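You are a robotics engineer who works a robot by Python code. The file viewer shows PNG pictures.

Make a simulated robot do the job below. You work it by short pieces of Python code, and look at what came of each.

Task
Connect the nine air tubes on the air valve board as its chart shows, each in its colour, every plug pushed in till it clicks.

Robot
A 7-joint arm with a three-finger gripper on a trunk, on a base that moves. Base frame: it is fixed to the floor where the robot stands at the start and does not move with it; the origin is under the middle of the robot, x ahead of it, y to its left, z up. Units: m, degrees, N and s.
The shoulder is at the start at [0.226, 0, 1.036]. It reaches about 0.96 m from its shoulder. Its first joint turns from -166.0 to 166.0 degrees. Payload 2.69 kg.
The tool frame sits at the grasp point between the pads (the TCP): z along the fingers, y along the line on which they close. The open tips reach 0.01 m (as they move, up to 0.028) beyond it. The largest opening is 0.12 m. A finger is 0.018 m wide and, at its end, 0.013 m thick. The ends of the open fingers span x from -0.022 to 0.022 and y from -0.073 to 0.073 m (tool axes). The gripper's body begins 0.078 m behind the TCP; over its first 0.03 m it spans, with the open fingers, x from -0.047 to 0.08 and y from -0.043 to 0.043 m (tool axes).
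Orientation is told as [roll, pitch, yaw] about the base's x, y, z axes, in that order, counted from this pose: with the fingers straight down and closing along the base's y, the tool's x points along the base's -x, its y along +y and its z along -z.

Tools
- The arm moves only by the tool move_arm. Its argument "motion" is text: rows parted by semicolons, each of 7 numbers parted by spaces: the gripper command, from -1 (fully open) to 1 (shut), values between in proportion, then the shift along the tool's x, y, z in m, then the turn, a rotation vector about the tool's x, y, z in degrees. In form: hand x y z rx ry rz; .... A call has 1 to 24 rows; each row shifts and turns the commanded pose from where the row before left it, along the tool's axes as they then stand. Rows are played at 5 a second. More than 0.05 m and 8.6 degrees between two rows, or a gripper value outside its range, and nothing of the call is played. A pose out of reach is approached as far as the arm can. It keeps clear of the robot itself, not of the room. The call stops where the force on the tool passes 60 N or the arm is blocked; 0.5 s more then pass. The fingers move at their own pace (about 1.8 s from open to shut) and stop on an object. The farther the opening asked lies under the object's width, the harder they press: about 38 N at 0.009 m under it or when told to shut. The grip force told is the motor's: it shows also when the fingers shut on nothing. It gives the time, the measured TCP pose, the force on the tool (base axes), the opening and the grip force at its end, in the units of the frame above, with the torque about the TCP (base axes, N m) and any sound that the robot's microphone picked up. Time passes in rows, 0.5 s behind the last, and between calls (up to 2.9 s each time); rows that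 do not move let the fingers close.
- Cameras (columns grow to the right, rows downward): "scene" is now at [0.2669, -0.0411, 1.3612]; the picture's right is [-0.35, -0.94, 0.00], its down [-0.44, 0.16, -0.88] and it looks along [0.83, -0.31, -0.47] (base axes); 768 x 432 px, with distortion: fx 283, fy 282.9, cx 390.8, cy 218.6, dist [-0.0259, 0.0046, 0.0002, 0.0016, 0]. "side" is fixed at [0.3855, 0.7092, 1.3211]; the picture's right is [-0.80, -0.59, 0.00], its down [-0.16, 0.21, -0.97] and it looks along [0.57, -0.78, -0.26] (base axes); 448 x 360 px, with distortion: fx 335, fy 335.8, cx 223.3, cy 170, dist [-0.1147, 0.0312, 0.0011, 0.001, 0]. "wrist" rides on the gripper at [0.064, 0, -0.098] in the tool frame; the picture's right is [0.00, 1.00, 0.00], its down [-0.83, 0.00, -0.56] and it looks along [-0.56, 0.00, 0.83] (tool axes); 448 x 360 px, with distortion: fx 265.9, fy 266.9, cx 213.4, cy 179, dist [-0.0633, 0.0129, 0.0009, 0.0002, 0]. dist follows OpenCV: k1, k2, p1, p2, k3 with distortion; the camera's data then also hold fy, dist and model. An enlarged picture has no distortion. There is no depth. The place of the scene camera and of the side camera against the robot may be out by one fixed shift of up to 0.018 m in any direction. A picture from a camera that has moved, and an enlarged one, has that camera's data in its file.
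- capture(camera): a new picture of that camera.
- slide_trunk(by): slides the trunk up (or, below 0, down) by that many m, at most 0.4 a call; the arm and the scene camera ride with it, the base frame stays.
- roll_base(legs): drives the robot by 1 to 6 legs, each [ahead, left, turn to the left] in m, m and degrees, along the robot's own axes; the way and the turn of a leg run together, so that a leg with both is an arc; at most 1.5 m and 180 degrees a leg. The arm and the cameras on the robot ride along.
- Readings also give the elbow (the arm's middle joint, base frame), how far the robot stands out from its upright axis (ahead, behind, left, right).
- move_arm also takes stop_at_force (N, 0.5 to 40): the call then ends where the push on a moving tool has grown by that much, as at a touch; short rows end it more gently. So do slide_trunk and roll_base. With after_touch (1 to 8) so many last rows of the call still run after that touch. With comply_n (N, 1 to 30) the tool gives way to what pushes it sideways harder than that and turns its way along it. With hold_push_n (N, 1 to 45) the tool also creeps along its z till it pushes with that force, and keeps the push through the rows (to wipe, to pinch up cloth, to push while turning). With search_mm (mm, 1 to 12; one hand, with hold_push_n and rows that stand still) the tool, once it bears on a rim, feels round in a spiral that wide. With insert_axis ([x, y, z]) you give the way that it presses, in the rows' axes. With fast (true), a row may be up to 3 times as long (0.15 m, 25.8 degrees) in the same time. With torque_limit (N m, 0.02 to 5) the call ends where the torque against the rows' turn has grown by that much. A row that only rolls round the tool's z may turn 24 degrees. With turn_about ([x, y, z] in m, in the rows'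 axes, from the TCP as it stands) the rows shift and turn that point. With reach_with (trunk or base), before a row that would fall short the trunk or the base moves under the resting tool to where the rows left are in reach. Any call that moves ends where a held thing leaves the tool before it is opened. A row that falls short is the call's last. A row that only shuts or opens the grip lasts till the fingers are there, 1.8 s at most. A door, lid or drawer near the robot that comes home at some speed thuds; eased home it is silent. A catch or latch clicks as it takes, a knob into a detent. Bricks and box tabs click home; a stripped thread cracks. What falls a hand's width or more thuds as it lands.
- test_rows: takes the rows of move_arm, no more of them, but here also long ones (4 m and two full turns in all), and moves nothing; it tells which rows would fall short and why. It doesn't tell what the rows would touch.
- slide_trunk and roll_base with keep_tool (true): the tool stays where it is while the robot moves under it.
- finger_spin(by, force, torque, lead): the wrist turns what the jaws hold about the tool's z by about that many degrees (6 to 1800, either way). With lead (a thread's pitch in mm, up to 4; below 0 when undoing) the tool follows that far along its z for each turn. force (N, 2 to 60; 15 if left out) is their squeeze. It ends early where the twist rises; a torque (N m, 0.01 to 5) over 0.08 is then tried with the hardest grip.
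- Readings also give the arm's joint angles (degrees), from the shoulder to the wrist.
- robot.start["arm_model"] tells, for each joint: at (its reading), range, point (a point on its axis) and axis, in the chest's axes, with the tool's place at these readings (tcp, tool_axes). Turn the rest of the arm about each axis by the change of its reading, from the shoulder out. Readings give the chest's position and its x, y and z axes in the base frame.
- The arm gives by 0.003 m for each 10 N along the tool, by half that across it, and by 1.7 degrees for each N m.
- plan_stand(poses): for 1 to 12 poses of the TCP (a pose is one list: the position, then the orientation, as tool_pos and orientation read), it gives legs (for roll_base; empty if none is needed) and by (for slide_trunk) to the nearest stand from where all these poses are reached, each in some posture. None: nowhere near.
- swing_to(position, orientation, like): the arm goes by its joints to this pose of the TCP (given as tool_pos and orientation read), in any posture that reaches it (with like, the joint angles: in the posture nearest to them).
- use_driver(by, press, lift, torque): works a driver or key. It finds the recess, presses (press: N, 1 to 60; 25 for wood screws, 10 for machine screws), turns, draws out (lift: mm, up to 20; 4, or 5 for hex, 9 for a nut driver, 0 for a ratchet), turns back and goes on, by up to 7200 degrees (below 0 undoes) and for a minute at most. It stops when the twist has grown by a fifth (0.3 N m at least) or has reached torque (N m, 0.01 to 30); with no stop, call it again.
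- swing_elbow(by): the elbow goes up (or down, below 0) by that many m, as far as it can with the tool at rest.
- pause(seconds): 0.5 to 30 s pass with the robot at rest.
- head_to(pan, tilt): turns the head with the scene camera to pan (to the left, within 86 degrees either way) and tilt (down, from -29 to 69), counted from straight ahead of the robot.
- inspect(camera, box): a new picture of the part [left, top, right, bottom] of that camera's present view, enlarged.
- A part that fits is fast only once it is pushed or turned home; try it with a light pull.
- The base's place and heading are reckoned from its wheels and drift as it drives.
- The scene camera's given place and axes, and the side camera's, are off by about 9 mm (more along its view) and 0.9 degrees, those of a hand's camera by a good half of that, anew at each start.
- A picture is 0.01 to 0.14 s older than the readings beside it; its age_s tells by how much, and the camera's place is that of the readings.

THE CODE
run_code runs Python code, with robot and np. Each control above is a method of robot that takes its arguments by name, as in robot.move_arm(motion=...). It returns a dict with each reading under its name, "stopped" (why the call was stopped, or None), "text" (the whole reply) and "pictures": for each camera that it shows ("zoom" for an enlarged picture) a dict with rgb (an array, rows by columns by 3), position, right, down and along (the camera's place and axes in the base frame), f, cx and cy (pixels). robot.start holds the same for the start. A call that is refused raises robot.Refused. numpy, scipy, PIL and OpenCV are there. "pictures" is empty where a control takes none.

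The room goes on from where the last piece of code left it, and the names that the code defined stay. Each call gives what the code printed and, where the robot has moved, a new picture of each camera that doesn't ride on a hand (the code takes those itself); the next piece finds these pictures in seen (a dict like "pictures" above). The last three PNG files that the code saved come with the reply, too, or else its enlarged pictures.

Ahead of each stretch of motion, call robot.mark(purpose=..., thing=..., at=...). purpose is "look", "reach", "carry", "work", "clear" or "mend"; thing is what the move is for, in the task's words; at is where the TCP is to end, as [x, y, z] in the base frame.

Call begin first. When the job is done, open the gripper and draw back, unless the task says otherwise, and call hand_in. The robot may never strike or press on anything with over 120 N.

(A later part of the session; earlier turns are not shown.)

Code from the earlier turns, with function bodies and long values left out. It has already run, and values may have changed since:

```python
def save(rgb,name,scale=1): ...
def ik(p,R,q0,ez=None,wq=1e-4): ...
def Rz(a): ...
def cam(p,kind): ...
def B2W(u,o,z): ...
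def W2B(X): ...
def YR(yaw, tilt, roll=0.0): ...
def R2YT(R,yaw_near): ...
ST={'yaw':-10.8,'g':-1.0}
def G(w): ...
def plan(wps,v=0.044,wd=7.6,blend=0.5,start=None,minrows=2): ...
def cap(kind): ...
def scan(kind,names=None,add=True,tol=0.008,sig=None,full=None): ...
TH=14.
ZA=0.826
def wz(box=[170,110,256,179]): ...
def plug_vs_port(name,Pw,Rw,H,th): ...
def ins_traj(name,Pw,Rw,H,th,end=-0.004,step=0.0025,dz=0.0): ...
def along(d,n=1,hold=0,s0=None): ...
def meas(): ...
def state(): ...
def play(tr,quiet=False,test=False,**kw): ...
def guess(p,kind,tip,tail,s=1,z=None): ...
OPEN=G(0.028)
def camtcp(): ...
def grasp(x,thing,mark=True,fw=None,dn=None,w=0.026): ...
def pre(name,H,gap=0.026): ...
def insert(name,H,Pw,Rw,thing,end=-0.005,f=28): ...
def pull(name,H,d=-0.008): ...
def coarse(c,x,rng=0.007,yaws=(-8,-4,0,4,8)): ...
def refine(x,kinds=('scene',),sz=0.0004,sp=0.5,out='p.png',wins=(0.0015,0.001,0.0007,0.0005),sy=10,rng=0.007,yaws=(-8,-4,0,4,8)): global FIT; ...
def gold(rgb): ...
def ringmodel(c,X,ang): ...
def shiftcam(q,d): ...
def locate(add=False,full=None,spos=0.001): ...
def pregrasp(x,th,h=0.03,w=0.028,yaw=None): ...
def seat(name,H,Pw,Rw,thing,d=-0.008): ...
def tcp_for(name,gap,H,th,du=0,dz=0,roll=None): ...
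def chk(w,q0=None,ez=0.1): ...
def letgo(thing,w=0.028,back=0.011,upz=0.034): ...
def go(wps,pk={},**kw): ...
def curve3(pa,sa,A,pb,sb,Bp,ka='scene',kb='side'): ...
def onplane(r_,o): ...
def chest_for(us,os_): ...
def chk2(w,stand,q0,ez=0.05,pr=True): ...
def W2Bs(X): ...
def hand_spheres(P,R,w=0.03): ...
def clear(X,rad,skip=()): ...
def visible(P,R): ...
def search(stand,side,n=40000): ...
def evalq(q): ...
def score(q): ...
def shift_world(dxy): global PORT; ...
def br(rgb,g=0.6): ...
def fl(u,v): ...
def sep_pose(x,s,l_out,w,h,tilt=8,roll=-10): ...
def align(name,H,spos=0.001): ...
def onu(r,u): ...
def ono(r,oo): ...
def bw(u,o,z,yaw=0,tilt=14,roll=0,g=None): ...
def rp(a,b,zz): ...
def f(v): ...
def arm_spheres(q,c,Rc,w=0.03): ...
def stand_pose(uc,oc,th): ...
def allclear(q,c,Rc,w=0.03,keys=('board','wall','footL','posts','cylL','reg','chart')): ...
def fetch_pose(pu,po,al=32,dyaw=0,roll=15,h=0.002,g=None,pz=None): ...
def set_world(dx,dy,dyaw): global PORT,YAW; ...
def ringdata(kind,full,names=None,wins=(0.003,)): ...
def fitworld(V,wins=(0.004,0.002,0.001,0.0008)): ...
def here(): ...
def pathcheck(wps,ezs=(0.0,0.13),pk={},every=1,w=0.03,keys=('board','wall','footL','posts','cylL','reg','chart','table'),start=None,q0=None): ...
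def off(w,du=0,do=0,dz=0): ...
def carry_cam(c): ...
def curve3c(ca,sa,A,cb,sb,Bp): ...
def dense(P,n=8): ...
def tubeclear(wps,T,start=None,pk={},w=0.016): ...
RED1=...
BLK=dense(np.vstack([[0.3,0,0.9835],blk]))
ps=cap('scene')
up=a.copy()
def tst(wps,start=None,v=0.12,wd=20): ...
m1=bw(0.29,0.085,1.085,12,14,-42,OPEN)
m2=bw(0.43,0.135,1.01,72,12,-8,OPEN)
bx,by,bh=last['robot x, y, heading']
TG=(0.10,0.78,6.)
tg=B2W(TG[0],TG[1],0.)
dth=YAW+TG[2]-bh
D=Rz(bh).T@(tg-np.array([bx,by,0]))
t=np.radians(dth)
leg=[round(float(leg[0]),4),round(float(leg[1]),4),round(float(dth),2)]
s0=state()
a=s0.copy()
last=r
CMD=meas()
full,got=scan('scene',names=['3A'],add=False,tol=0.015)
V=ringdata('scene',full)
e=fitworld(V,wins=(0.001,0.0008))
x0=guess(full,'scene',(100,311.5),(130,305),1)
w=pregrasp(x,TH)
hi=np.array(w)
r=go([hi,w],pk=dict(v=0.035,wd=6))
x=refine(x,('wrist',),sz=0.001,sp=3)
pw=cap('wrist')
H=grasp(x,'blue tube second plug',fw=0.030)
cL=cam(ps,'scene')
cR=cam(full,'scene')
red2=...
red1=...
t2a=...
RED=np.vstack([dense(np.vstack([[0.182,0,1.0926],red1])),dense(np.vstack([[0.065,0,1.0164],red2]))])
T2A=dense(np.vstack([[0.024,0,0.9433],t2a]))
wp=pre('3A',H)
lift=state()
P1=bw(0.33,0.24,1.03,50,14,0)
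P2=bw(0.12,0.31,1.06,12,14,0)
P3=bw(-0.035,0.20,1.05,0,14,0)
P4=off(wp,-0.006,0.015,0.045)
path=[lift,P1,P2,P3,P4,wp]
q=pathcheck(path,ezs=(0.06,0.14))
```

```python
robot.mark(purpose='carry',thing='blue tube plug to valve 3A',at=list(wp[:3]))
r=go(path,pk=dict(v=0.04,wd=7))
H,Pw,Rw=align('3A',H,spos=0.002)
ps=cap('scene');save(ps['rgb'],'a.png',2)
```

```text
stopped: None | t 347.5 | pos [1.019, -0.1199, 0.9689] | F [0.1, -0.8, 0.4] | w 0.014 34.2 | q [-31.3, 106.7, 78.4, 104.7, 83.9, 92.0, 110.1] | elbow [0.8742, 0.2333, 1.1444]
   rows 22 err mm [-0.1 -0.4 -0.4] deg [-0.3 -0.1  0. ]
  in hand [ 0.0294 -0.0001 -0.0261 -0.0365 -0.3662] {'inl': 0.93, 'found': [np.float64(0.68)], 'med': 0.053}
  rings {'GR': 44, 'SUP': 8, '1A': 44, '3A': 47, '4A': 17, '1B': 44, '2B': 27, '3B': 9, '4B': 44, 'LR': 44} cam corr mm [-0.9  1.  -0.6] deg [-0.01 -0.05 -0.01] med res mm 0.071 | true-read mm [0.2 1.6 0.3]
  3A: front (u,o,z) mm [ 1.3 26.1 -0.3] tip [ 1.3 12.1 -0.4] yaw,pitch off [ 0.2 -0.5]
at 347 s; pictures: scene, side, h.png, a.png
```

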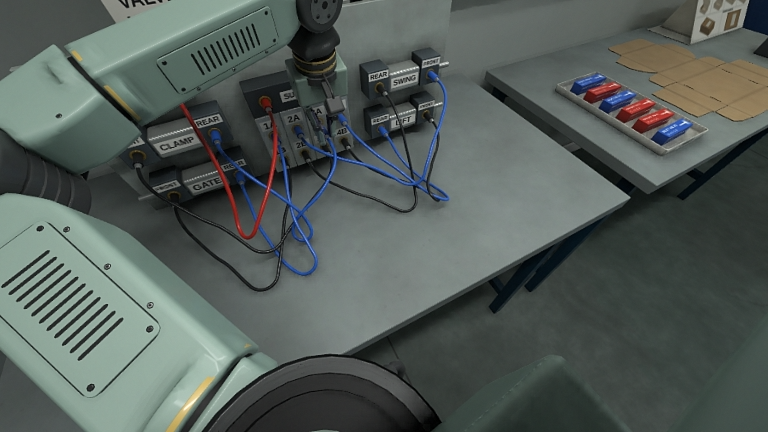

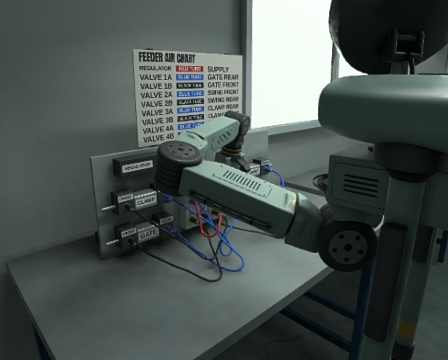

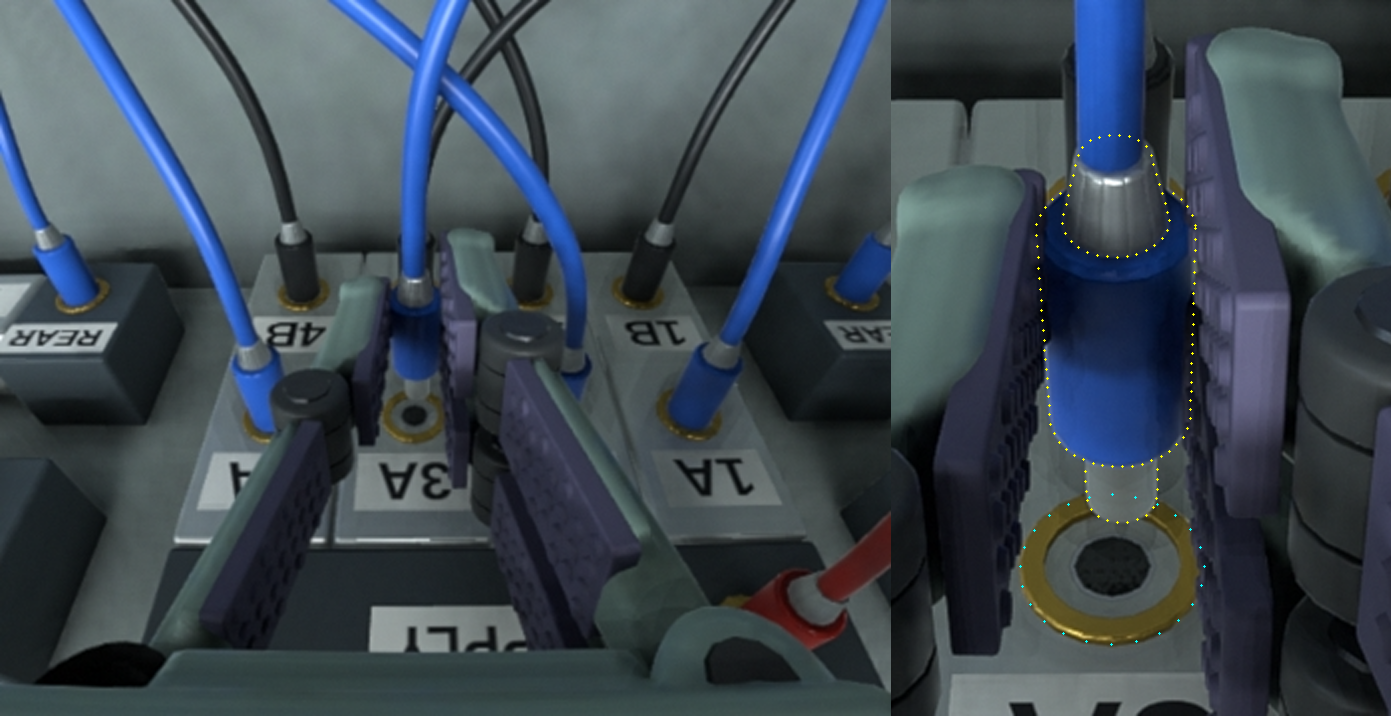

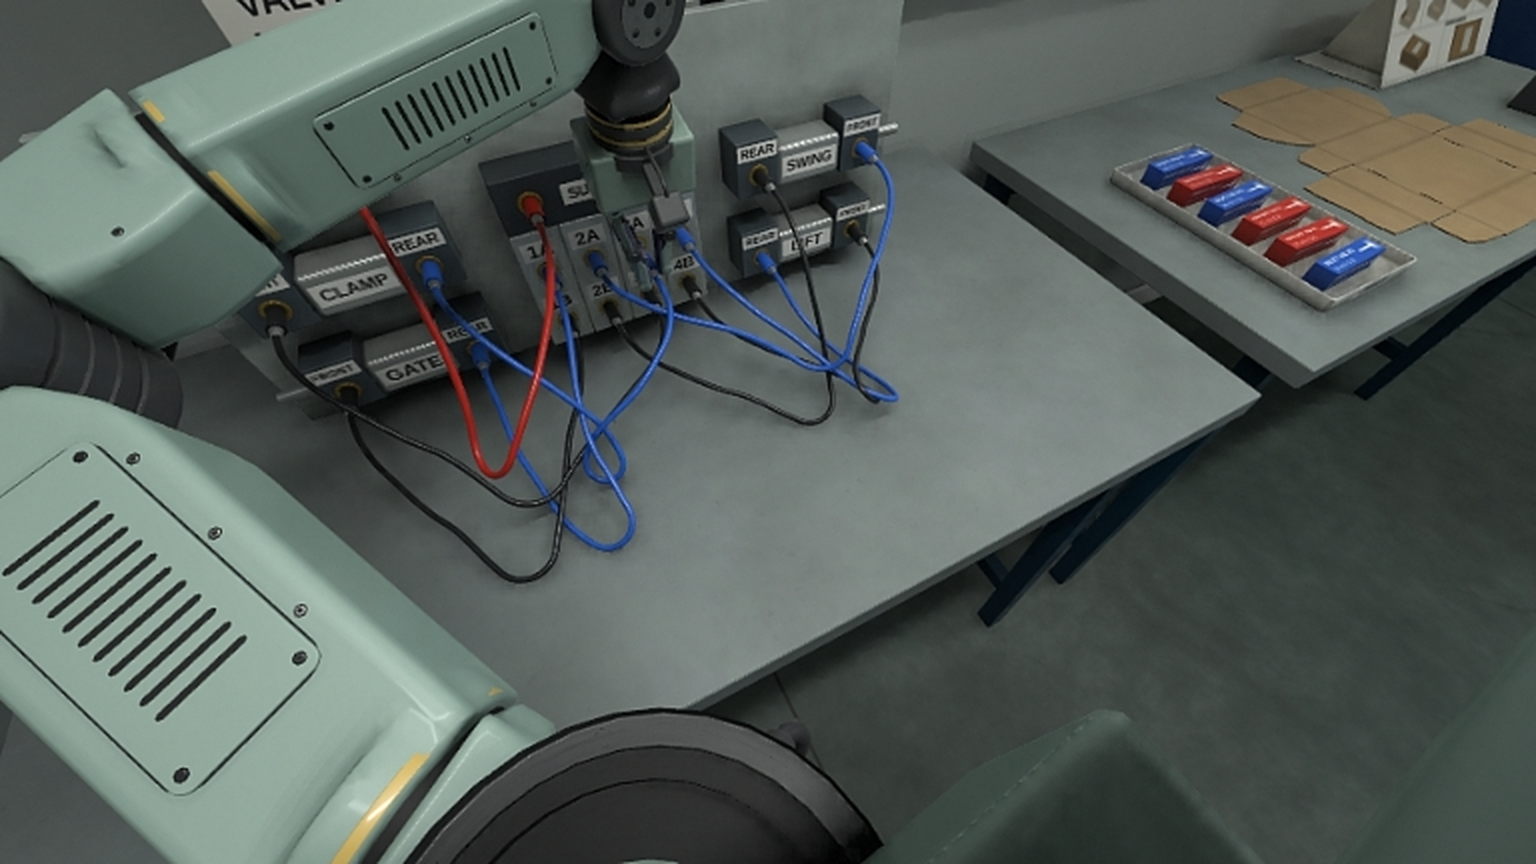

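```python
ok=seat('3A',H,Pw,Rw,'blue tube plug into valve 3A',d=-0.009);print(ok)
```

```text
stopped: stopped in row 10: the force on the tool changed by as much as was asked; the commanded pose now lies on the row's line, as far along as the tool got | t 349.9 | pos [1.0319, -0.1224, 0.9694] | F [-6.7, 1.6, 1.3] | w 0.014 34.0 | q [-29.9, 106.5, 79.1, 101.1, 83.5, 92.4, 112.6] | elbow [0.8733, 0.2243, 1.1431]
   > stopped in row 10: the force on the tool changed by as much as was asked; the commanded pose now lies on the row's line, as far along as the tool got
   rows 10 err mm [-17.7   2.3   0. ] deg [-0.27 -1.3   0.29]
NOT SEATED
False
at 350 s; pictures: scene, side
```

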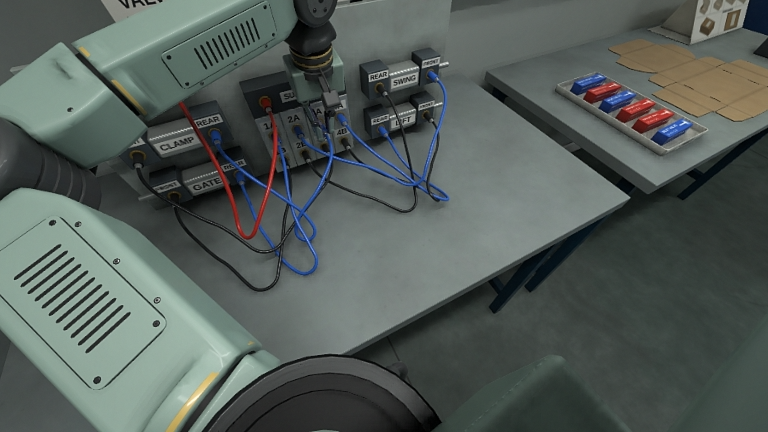

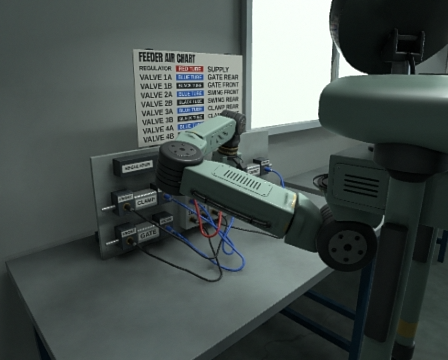

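```python
H,Pw,Rw=align('3A',H,spos=0.002)
z=wz([180,170,240,220]);save(z['rgb'],'a.png',2)
print(last['ft_torque'],last['contact_force'])
```

```text
in hand [ 0.0275 -0.0005 -0.0268 -1.2118 -5.2753] {'inl': 0.89, 'found': [np.float64(0.7)], 'med': 0.059}
  rings {'GR': 33, 'SUP': 20, '1A': 44, '2A': 13, '3A': 36, '4A': 21, '1B': 44, '2B': 44, '3B': 20, '4B': 44, 'LR': 44} cam corr mm [ 0.7  2.5 -0.1] deg [ 0.08 -0.02 -0.05] med res mm 0.082 | true-read mm [-0.1  1.3  0.3]
  3A: front (u,o,z) mm [ 0.2 15.5 -0.9] tip [-0.1  1.6 -2.5] yaw,pitch off [-1.2 -6.5]
[0.03, 0.15, 0.0] [-6.7, 1.6, 1.3]
at 350 s; pictures: h.png, a.png
```

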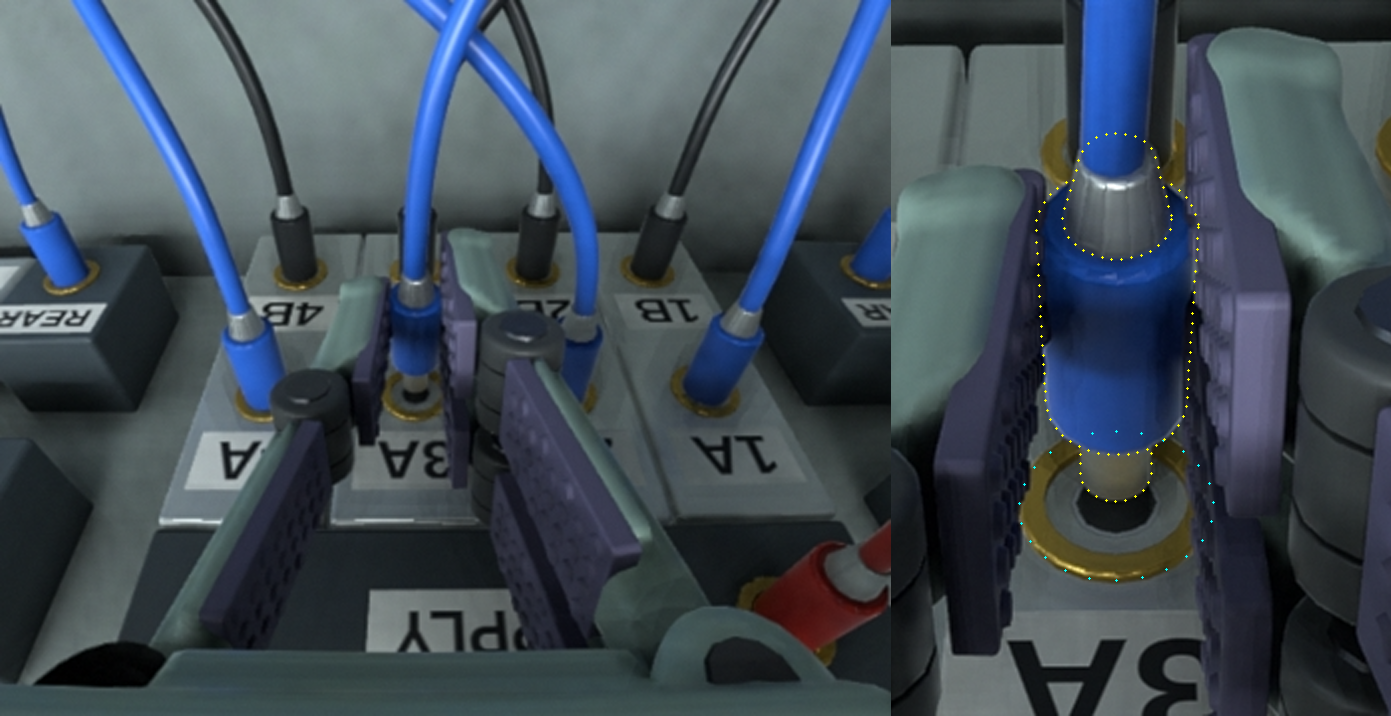

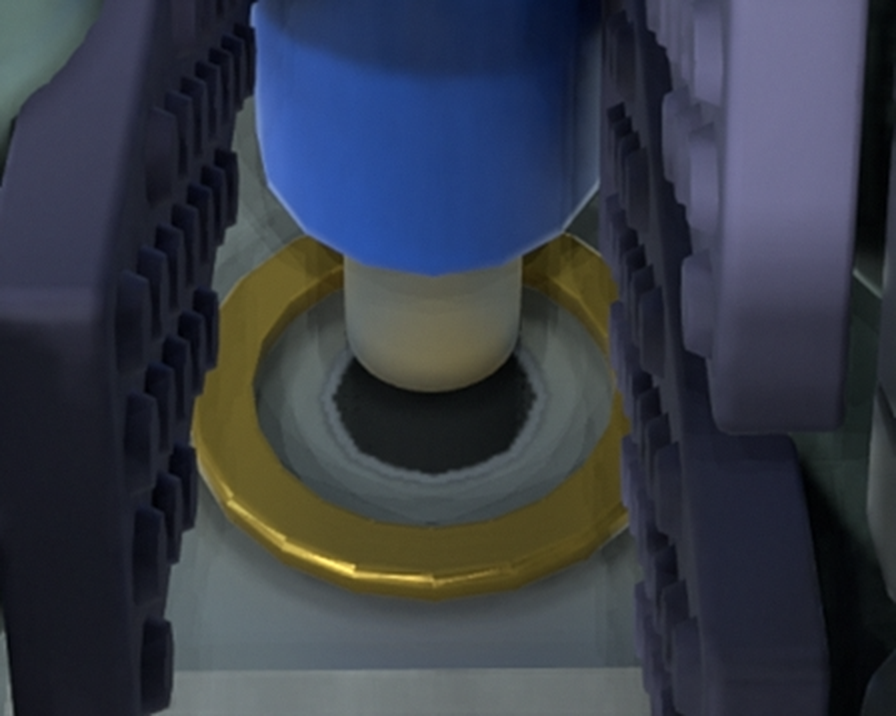

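```python
y_,t_,r_=R2YT(Rw,ST['yaw']);s0=np.array([*Pw,y_,t_,r_,ST['g']])
b1=s0.copy();b1[:3]-=Rz(YAW)@[0.006,0,0]
tgt=tcp_for('3A',0.023,H,TH);print(s0,tgt)
robot.mark(purpose='mend',thing='blue tube plug into valve 3A',at=list(tgt[:3]))
tr=np.vstack([s0,b1,0.5*(b1+tgt),tgt])
r=play(tr)
H,Pw,Rw=align('3A',H,spos=0.002)
z=wz([180,165,240,215]);save(z['rgb'],'a.png',2)
```

```text
[ 1.0318 -0.1211  0.9697 -9.6087 12.8261  0.1394  0.9333] [ 1.0215 -0.1201  0.9674 -8.3903 19.2741 -0.1114  0.9333]
stopped: None | t 350.9 | pos [1.0229, -0.1218, 0.9663] | F [0.3, -0.1, 0.4] | w 0.014 33.6 | q [-33.0, 107.2, 78.8, 109.4, 89.3, 88.4, 105.8] | elbow [0.8672, 0.2409, 1.1461]
   rows 3 err mm [ 1.4 -1.7 -1.1] deg [-0.18  0.93 -0.36]
  in hand [ 0.0277 -0.0005 -0.0269 -1.2066 -5.1977] {'inl': 0.89, 'found': [np.float64(0.71)], 'med': 0.06}
  rings {'GR': 37, 'SUP': 11, '1A': 43, '2A': 8, '3A': 41, '4A': 21, '1B': 44, '2B': 44, '3B': 23, '4B': 44, 'LR': 44} cam corr mm [-0.3  2.8 -1.1] deg [ 0.04 -0.1  -0.06] med res mm 0.079 | true-read mm [-0.4  2.   0.3]
  3A: front (u,o,z) mm [ 0.3 21.3 -0.4] tip [ 0.3  7.3 -0.2] yaw,pitch off [0.1 1.1]
at 351 s; pictures: scene, side, h.png, a.png
```

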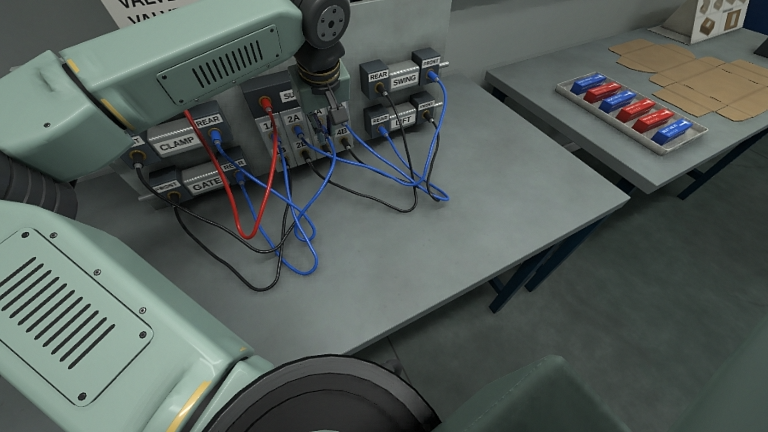

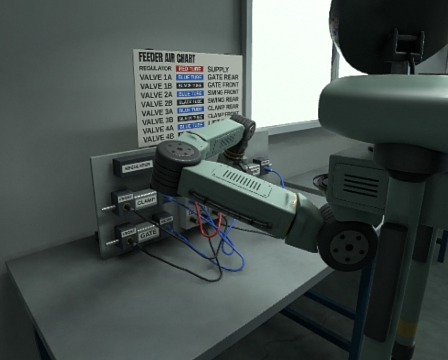

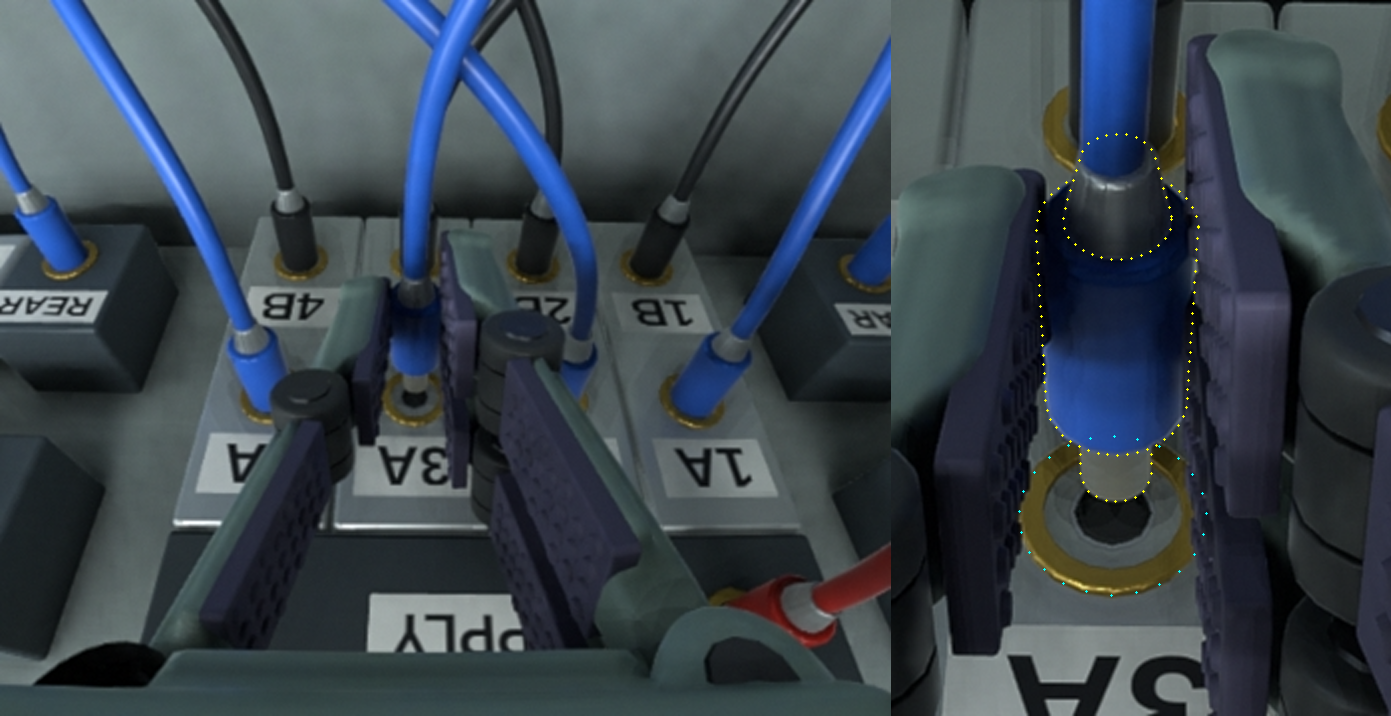

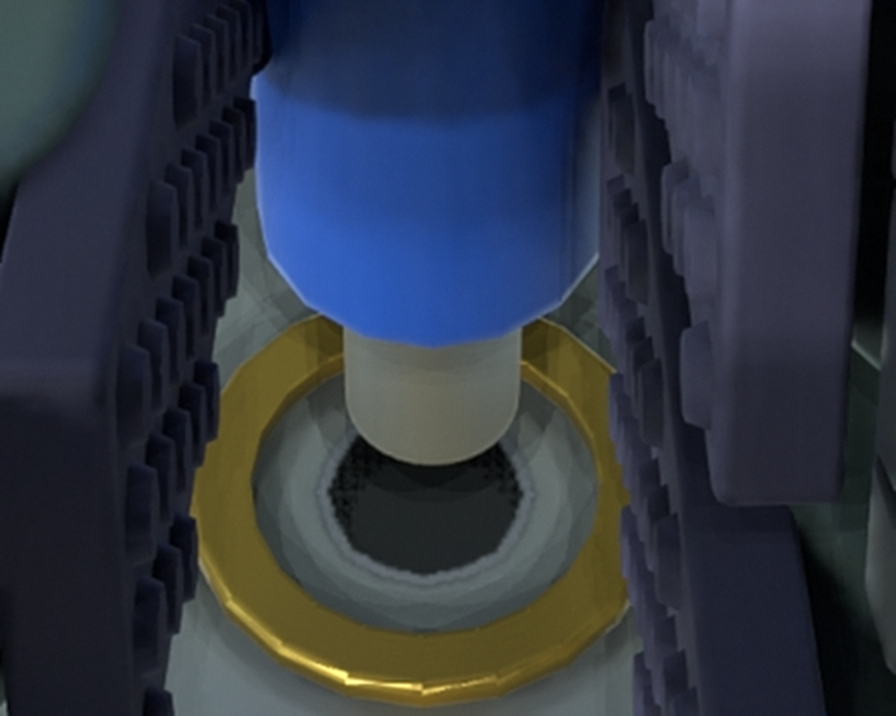

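```python
robot.mark(purpose='work',thing='blue tube plug into valve 3A',at=list(pre('3A',H,0)[:3]))
tr=ins_traj('3A',Pw,Rw,H,TH,end=0.009,step=0.002,dz=0.0004)
r=play(tr,stop_at_force=8)
H,Pw,Rw=align('3A',H,spos=0.002)
```

```text
stopped: None | t 352.4 | pos [1.0338, -0.1248, 0.9697] | F [-5.7, 0.4, 1.2] | w 0.014 34.2 | q [-31.6, 107.3, 79.4, 106.1, 88.5, 89.1, 108.1] | elbow [0.8687, 0.2339, 1.1482]
   rows 7 err mm [-1.3 -2.4  1.7] deg [-0.2  -0.1   0.11]
  in hand [ 0.0281 -0.0005 -0.0271 -1.2808 -4.9301] {'inl': 0.85, 'found': [np.float64(0.7)], 'med': 0.1}
  rings {'GR': 33, 'SUP': 19, '1A': 43, '2A': 14, '3A': 21, '4A': 28, '1B': 44, '2B': 44, '3B': 27, '4B': 44, 'LR': 44} cam corr mm [ 1.1  2.5 -1.4] deg [ 0.04 -0.08  0.  ] med res mm 0.081 | true-read mm [-0.9  2.8 -0.6]
  3A: front (u,o,z) mm [ 0.  10.9  1.4] tip [-0.  -3.1  1.5] yaw,pitch off [-0.1  0.3]
at 352 s; pictures: scene, side, h.png
```

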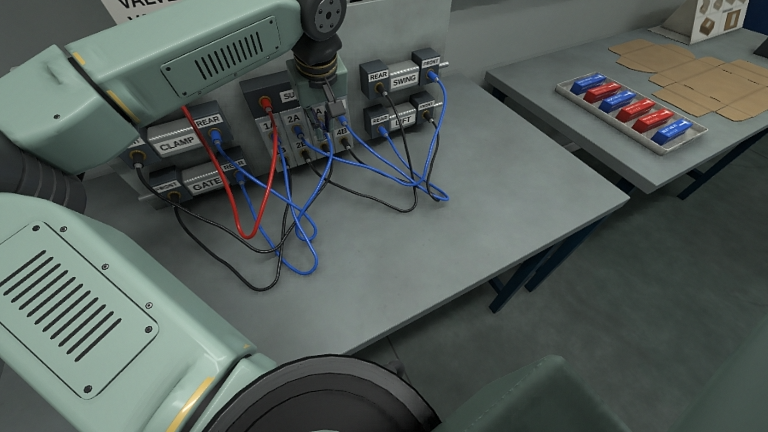

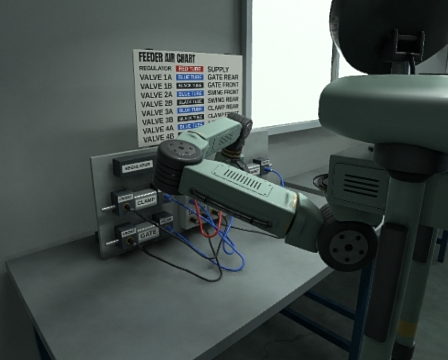

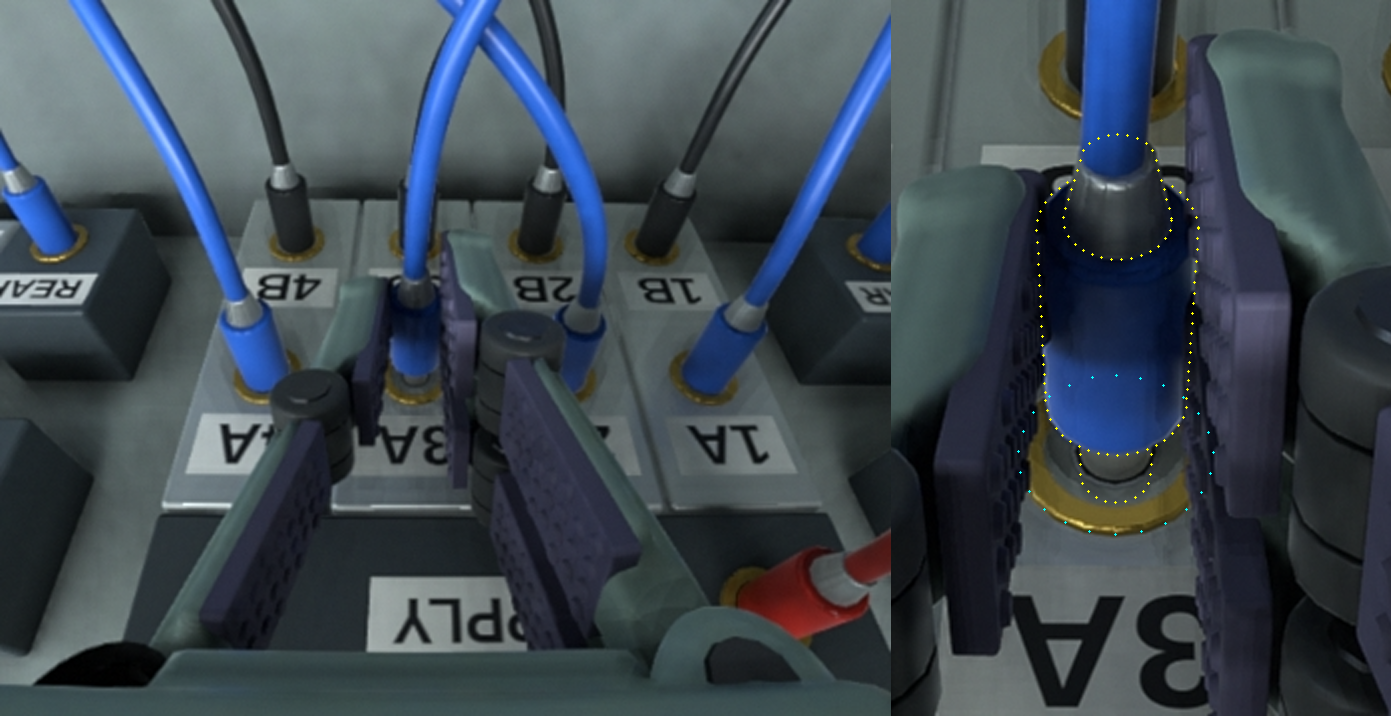

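```python
r=play(along(0.0135,5,0),stop_at_force=28)
snap='snap' in r['text'] or 'click' in r['text'];print(snap)
Pw,Rw=locate(add=False);o=plug_vs_port('3A',Pw,Rw,H,TH)
if snap and not r['stopped']:
    o=pull('3A',H,-0.009)
z=wz([170,150,256,219]);save(z['rgb'],'a.png',2)
```

```text
stopped: None | t 353.6 | pos [1.0424, -0.1252, 0.9701] | F [-16.3, 4.1, 0.7] | w 0.014 33.7 | q [-30.6, 107.2, 80.0, 103.6, 88.4, 89.3, 109.6] | elbow [0.8756, 0.2277, 1.1496]
   > heard: snap
   rows 5 err mm [-6.  -0.6  2.1] deg [-0.14 -0.7   0.3 ]
True
  rings {'SUP': 29, '1A': 44, '2A': 19, '3A': 17, '4A': 43, '1B': 45, '2B': 44, '3B': 34, '4B': 44, 'LR': 44} cam corr mm [-0.3  1.6 -0.5] deg [ 0.08 -0.01 -0.01] med res mm 0.085 | true-read mm [ 0.2  1.5 -0.6]
  3A: front (u,o,z) mm [0.  1.3 1.5] tip [  0.  -12.7   1.4] yaw,pitch off [-0.  -0.3]
stopped: None | t 354.5 | pos [1.0427, -0.1257, 0.97] | F [5.2, -2.8, 1.6] | w 0.014 33.9 | q [-31.3, 107.3, 79.8, 105.1, 89.3, 88.6, 108.7] | elbow [0.8701, 0.2324, 1.1466]
   > mean force: [3.08, -1.96, 1.52]
   rows 4 err mm [ 3.2 -2.6  2. ] deg [-0.14  0.5   0.02]
  rings {'SUP': 27, '1A': 43, '2A': 19, '3A': 17, '4A': 44, '1B': 45, '2B': 44, '3B': 35, '4B': 44, 'LR': 44} cam corr mm [-0.9  2.5 -0.8] deg [ 0.08 -0.09 -0.04] med res mm 0.086 | true-read mm [-0.6  2.2 -1.2]
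  3A: front (u,o,z) mm [0.1 1.4 1.3] tip [  0.1 -12.6   1.5] yaw,pitch off [-0.1  0.8]
at 355 s; pictures: scene, side, h.png, a.png
```

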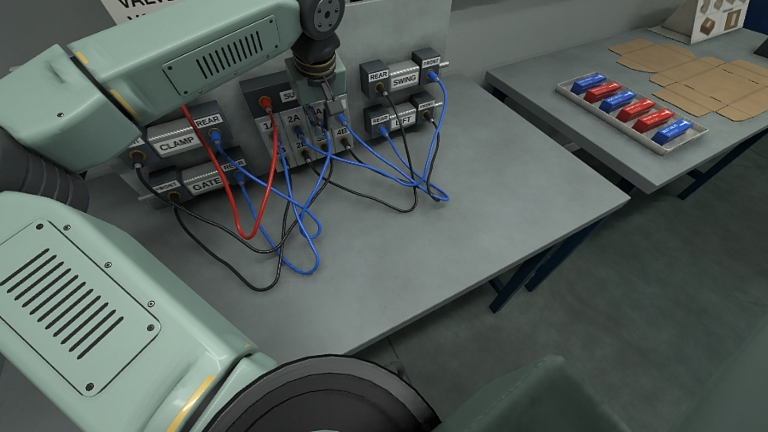

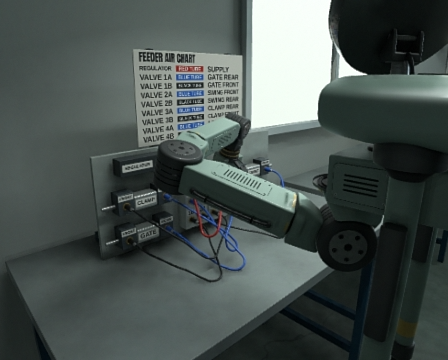

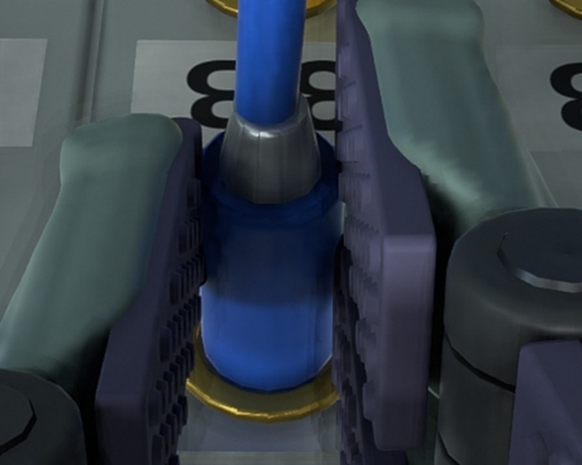

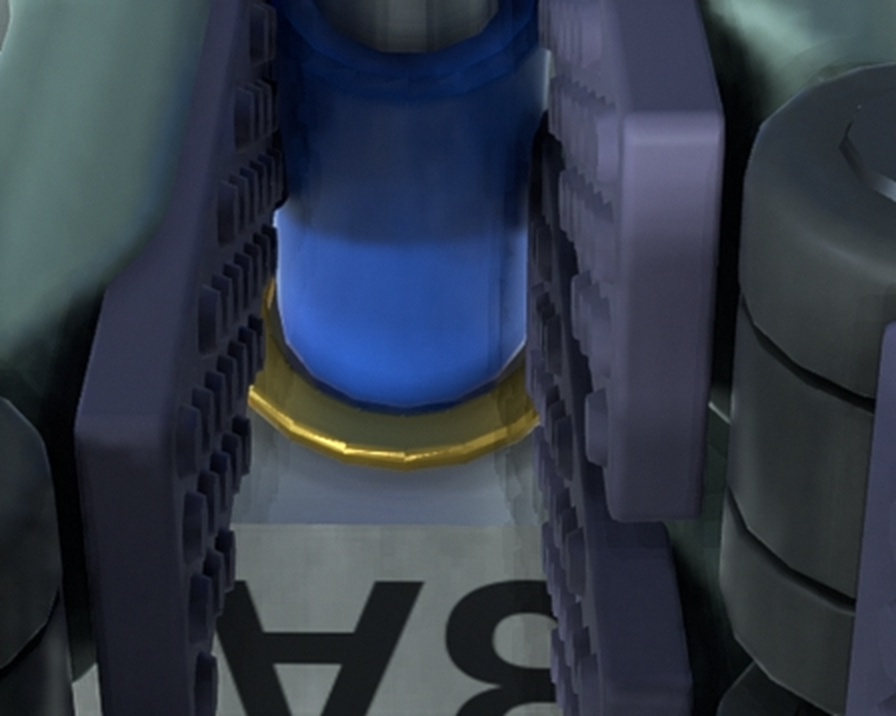

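```python
o=pull('3A',H,-0.003)
```

```text
stopped: None | t 355.4 | pos [1.0423, -0.1254, 0.9696] | F [9.4, -3.9, 1.3] | w 0.014 33.3 | q [-31.5, 107.3, 79.7, 105.6, 89.7, 88.3, 108.4] | elbow [0.8718, 0.2323, 1.1477]
   > mean force: [9.73, -3.4, 1.8]
   rows 4 err mm [ 5.7 -2.8  1.6] deg [-0.27  0.9  -0.08]
  rings {'SUP': 25, '1A': 43, '2A': 19, '3A': 18, '4A': 44, '1B': 44, '2B': 44, '3B': 35, '4B': 44, 'LR': 44} cam corr mm [ 0.2  1.3 -1.2] deg [ 0.05 -0.01 -0.08] med res mm 0.087 | true-read mm [-0.6  2.2 -1.2]
  3A: front (u,o,z) mm [0.3 1.6 1.2] tip [  0.2 -12.4   1.5] yaw,pitch off [-0.1  1.3]
at 355 s; pictures: scene, side, h.png
```

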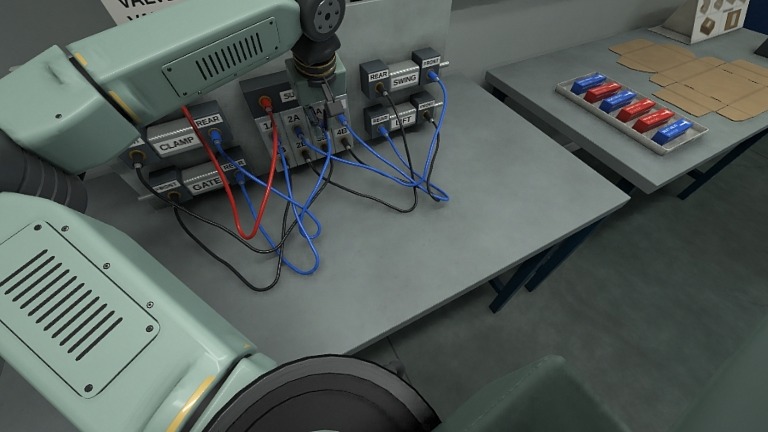

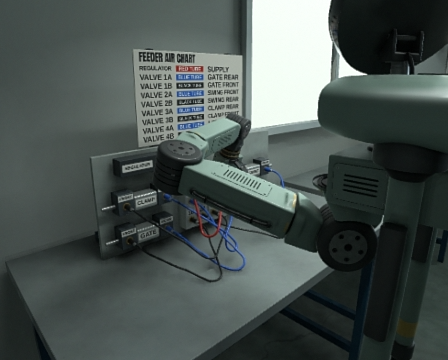

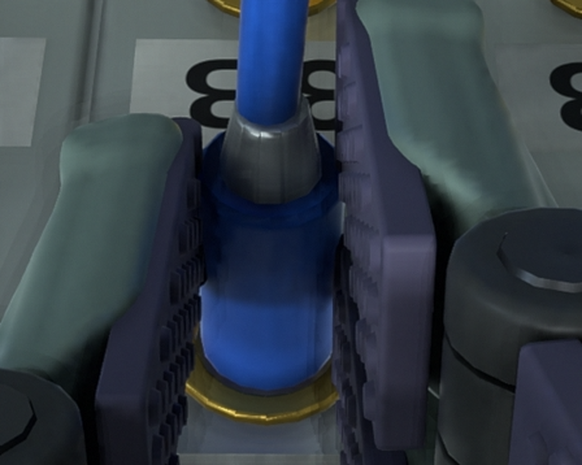

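```python
Q1=bw(-0.02,0.15,1.09,0,14,0,G(0.05));Q2=bw(0.15,0.27,1.12,15,10,0,G(0.10));Q3=bw(0.42,0.29,1.08,35,6,0,-1.0)
s0=state();a=s0.copy();a[6]=OPEN;a[:3]+=Rz(YAW)@[0.003,0,0]
up=a.copy();up[:3]+=Rz(YAW)@[-0.013,0,0.036]
tr=np.vstack([s0,a,plan([up,Q1,Q2,Q3],start=a,v=0.04,blend=0.4)[1:]]);print(len(tr),tubeclear([up,Q1,Q2,Q3],RED,w=0.08))
robot.mark(purpose='clear',thing='blue tube plug in valve 3A',at=list(Q3[:3]))
r=play(tr,test=True)
ps=cap('scene');save(ps['rgb'],'a.png',2)
za=robot.inspect(camera='scene',box=[50,40,290,230])['pictures']['zoom'];save(za['rgb'],'b.png',2)
zb2=robot.inspect(camera='scene',box=[230,30,470,215])['pictures']['zoom'];save(zb2['rgb'],'c.png',2)
```

```text
20 (0.019, 1, 17, 9, array([0.066, 0.036, 1.017]))
stopped: None | t 359.7 | pos [0.8652, 0.3537, 1.0794] | F [-1.1, 0.4, -0.4] | w 0.1191 0.0 | q [-103.3, 108.4, 57.7, 111.0, 64.0, 107.2, 133.0] | elbow [0.5283, 0.445, 1.1706]
   rows 19 err mm [ 3.5 -3.6 -0.6] deg [0.01 0.1  0.1 ]
at 360 s; pictures: scene, side, a.png, b.png, c.png
```

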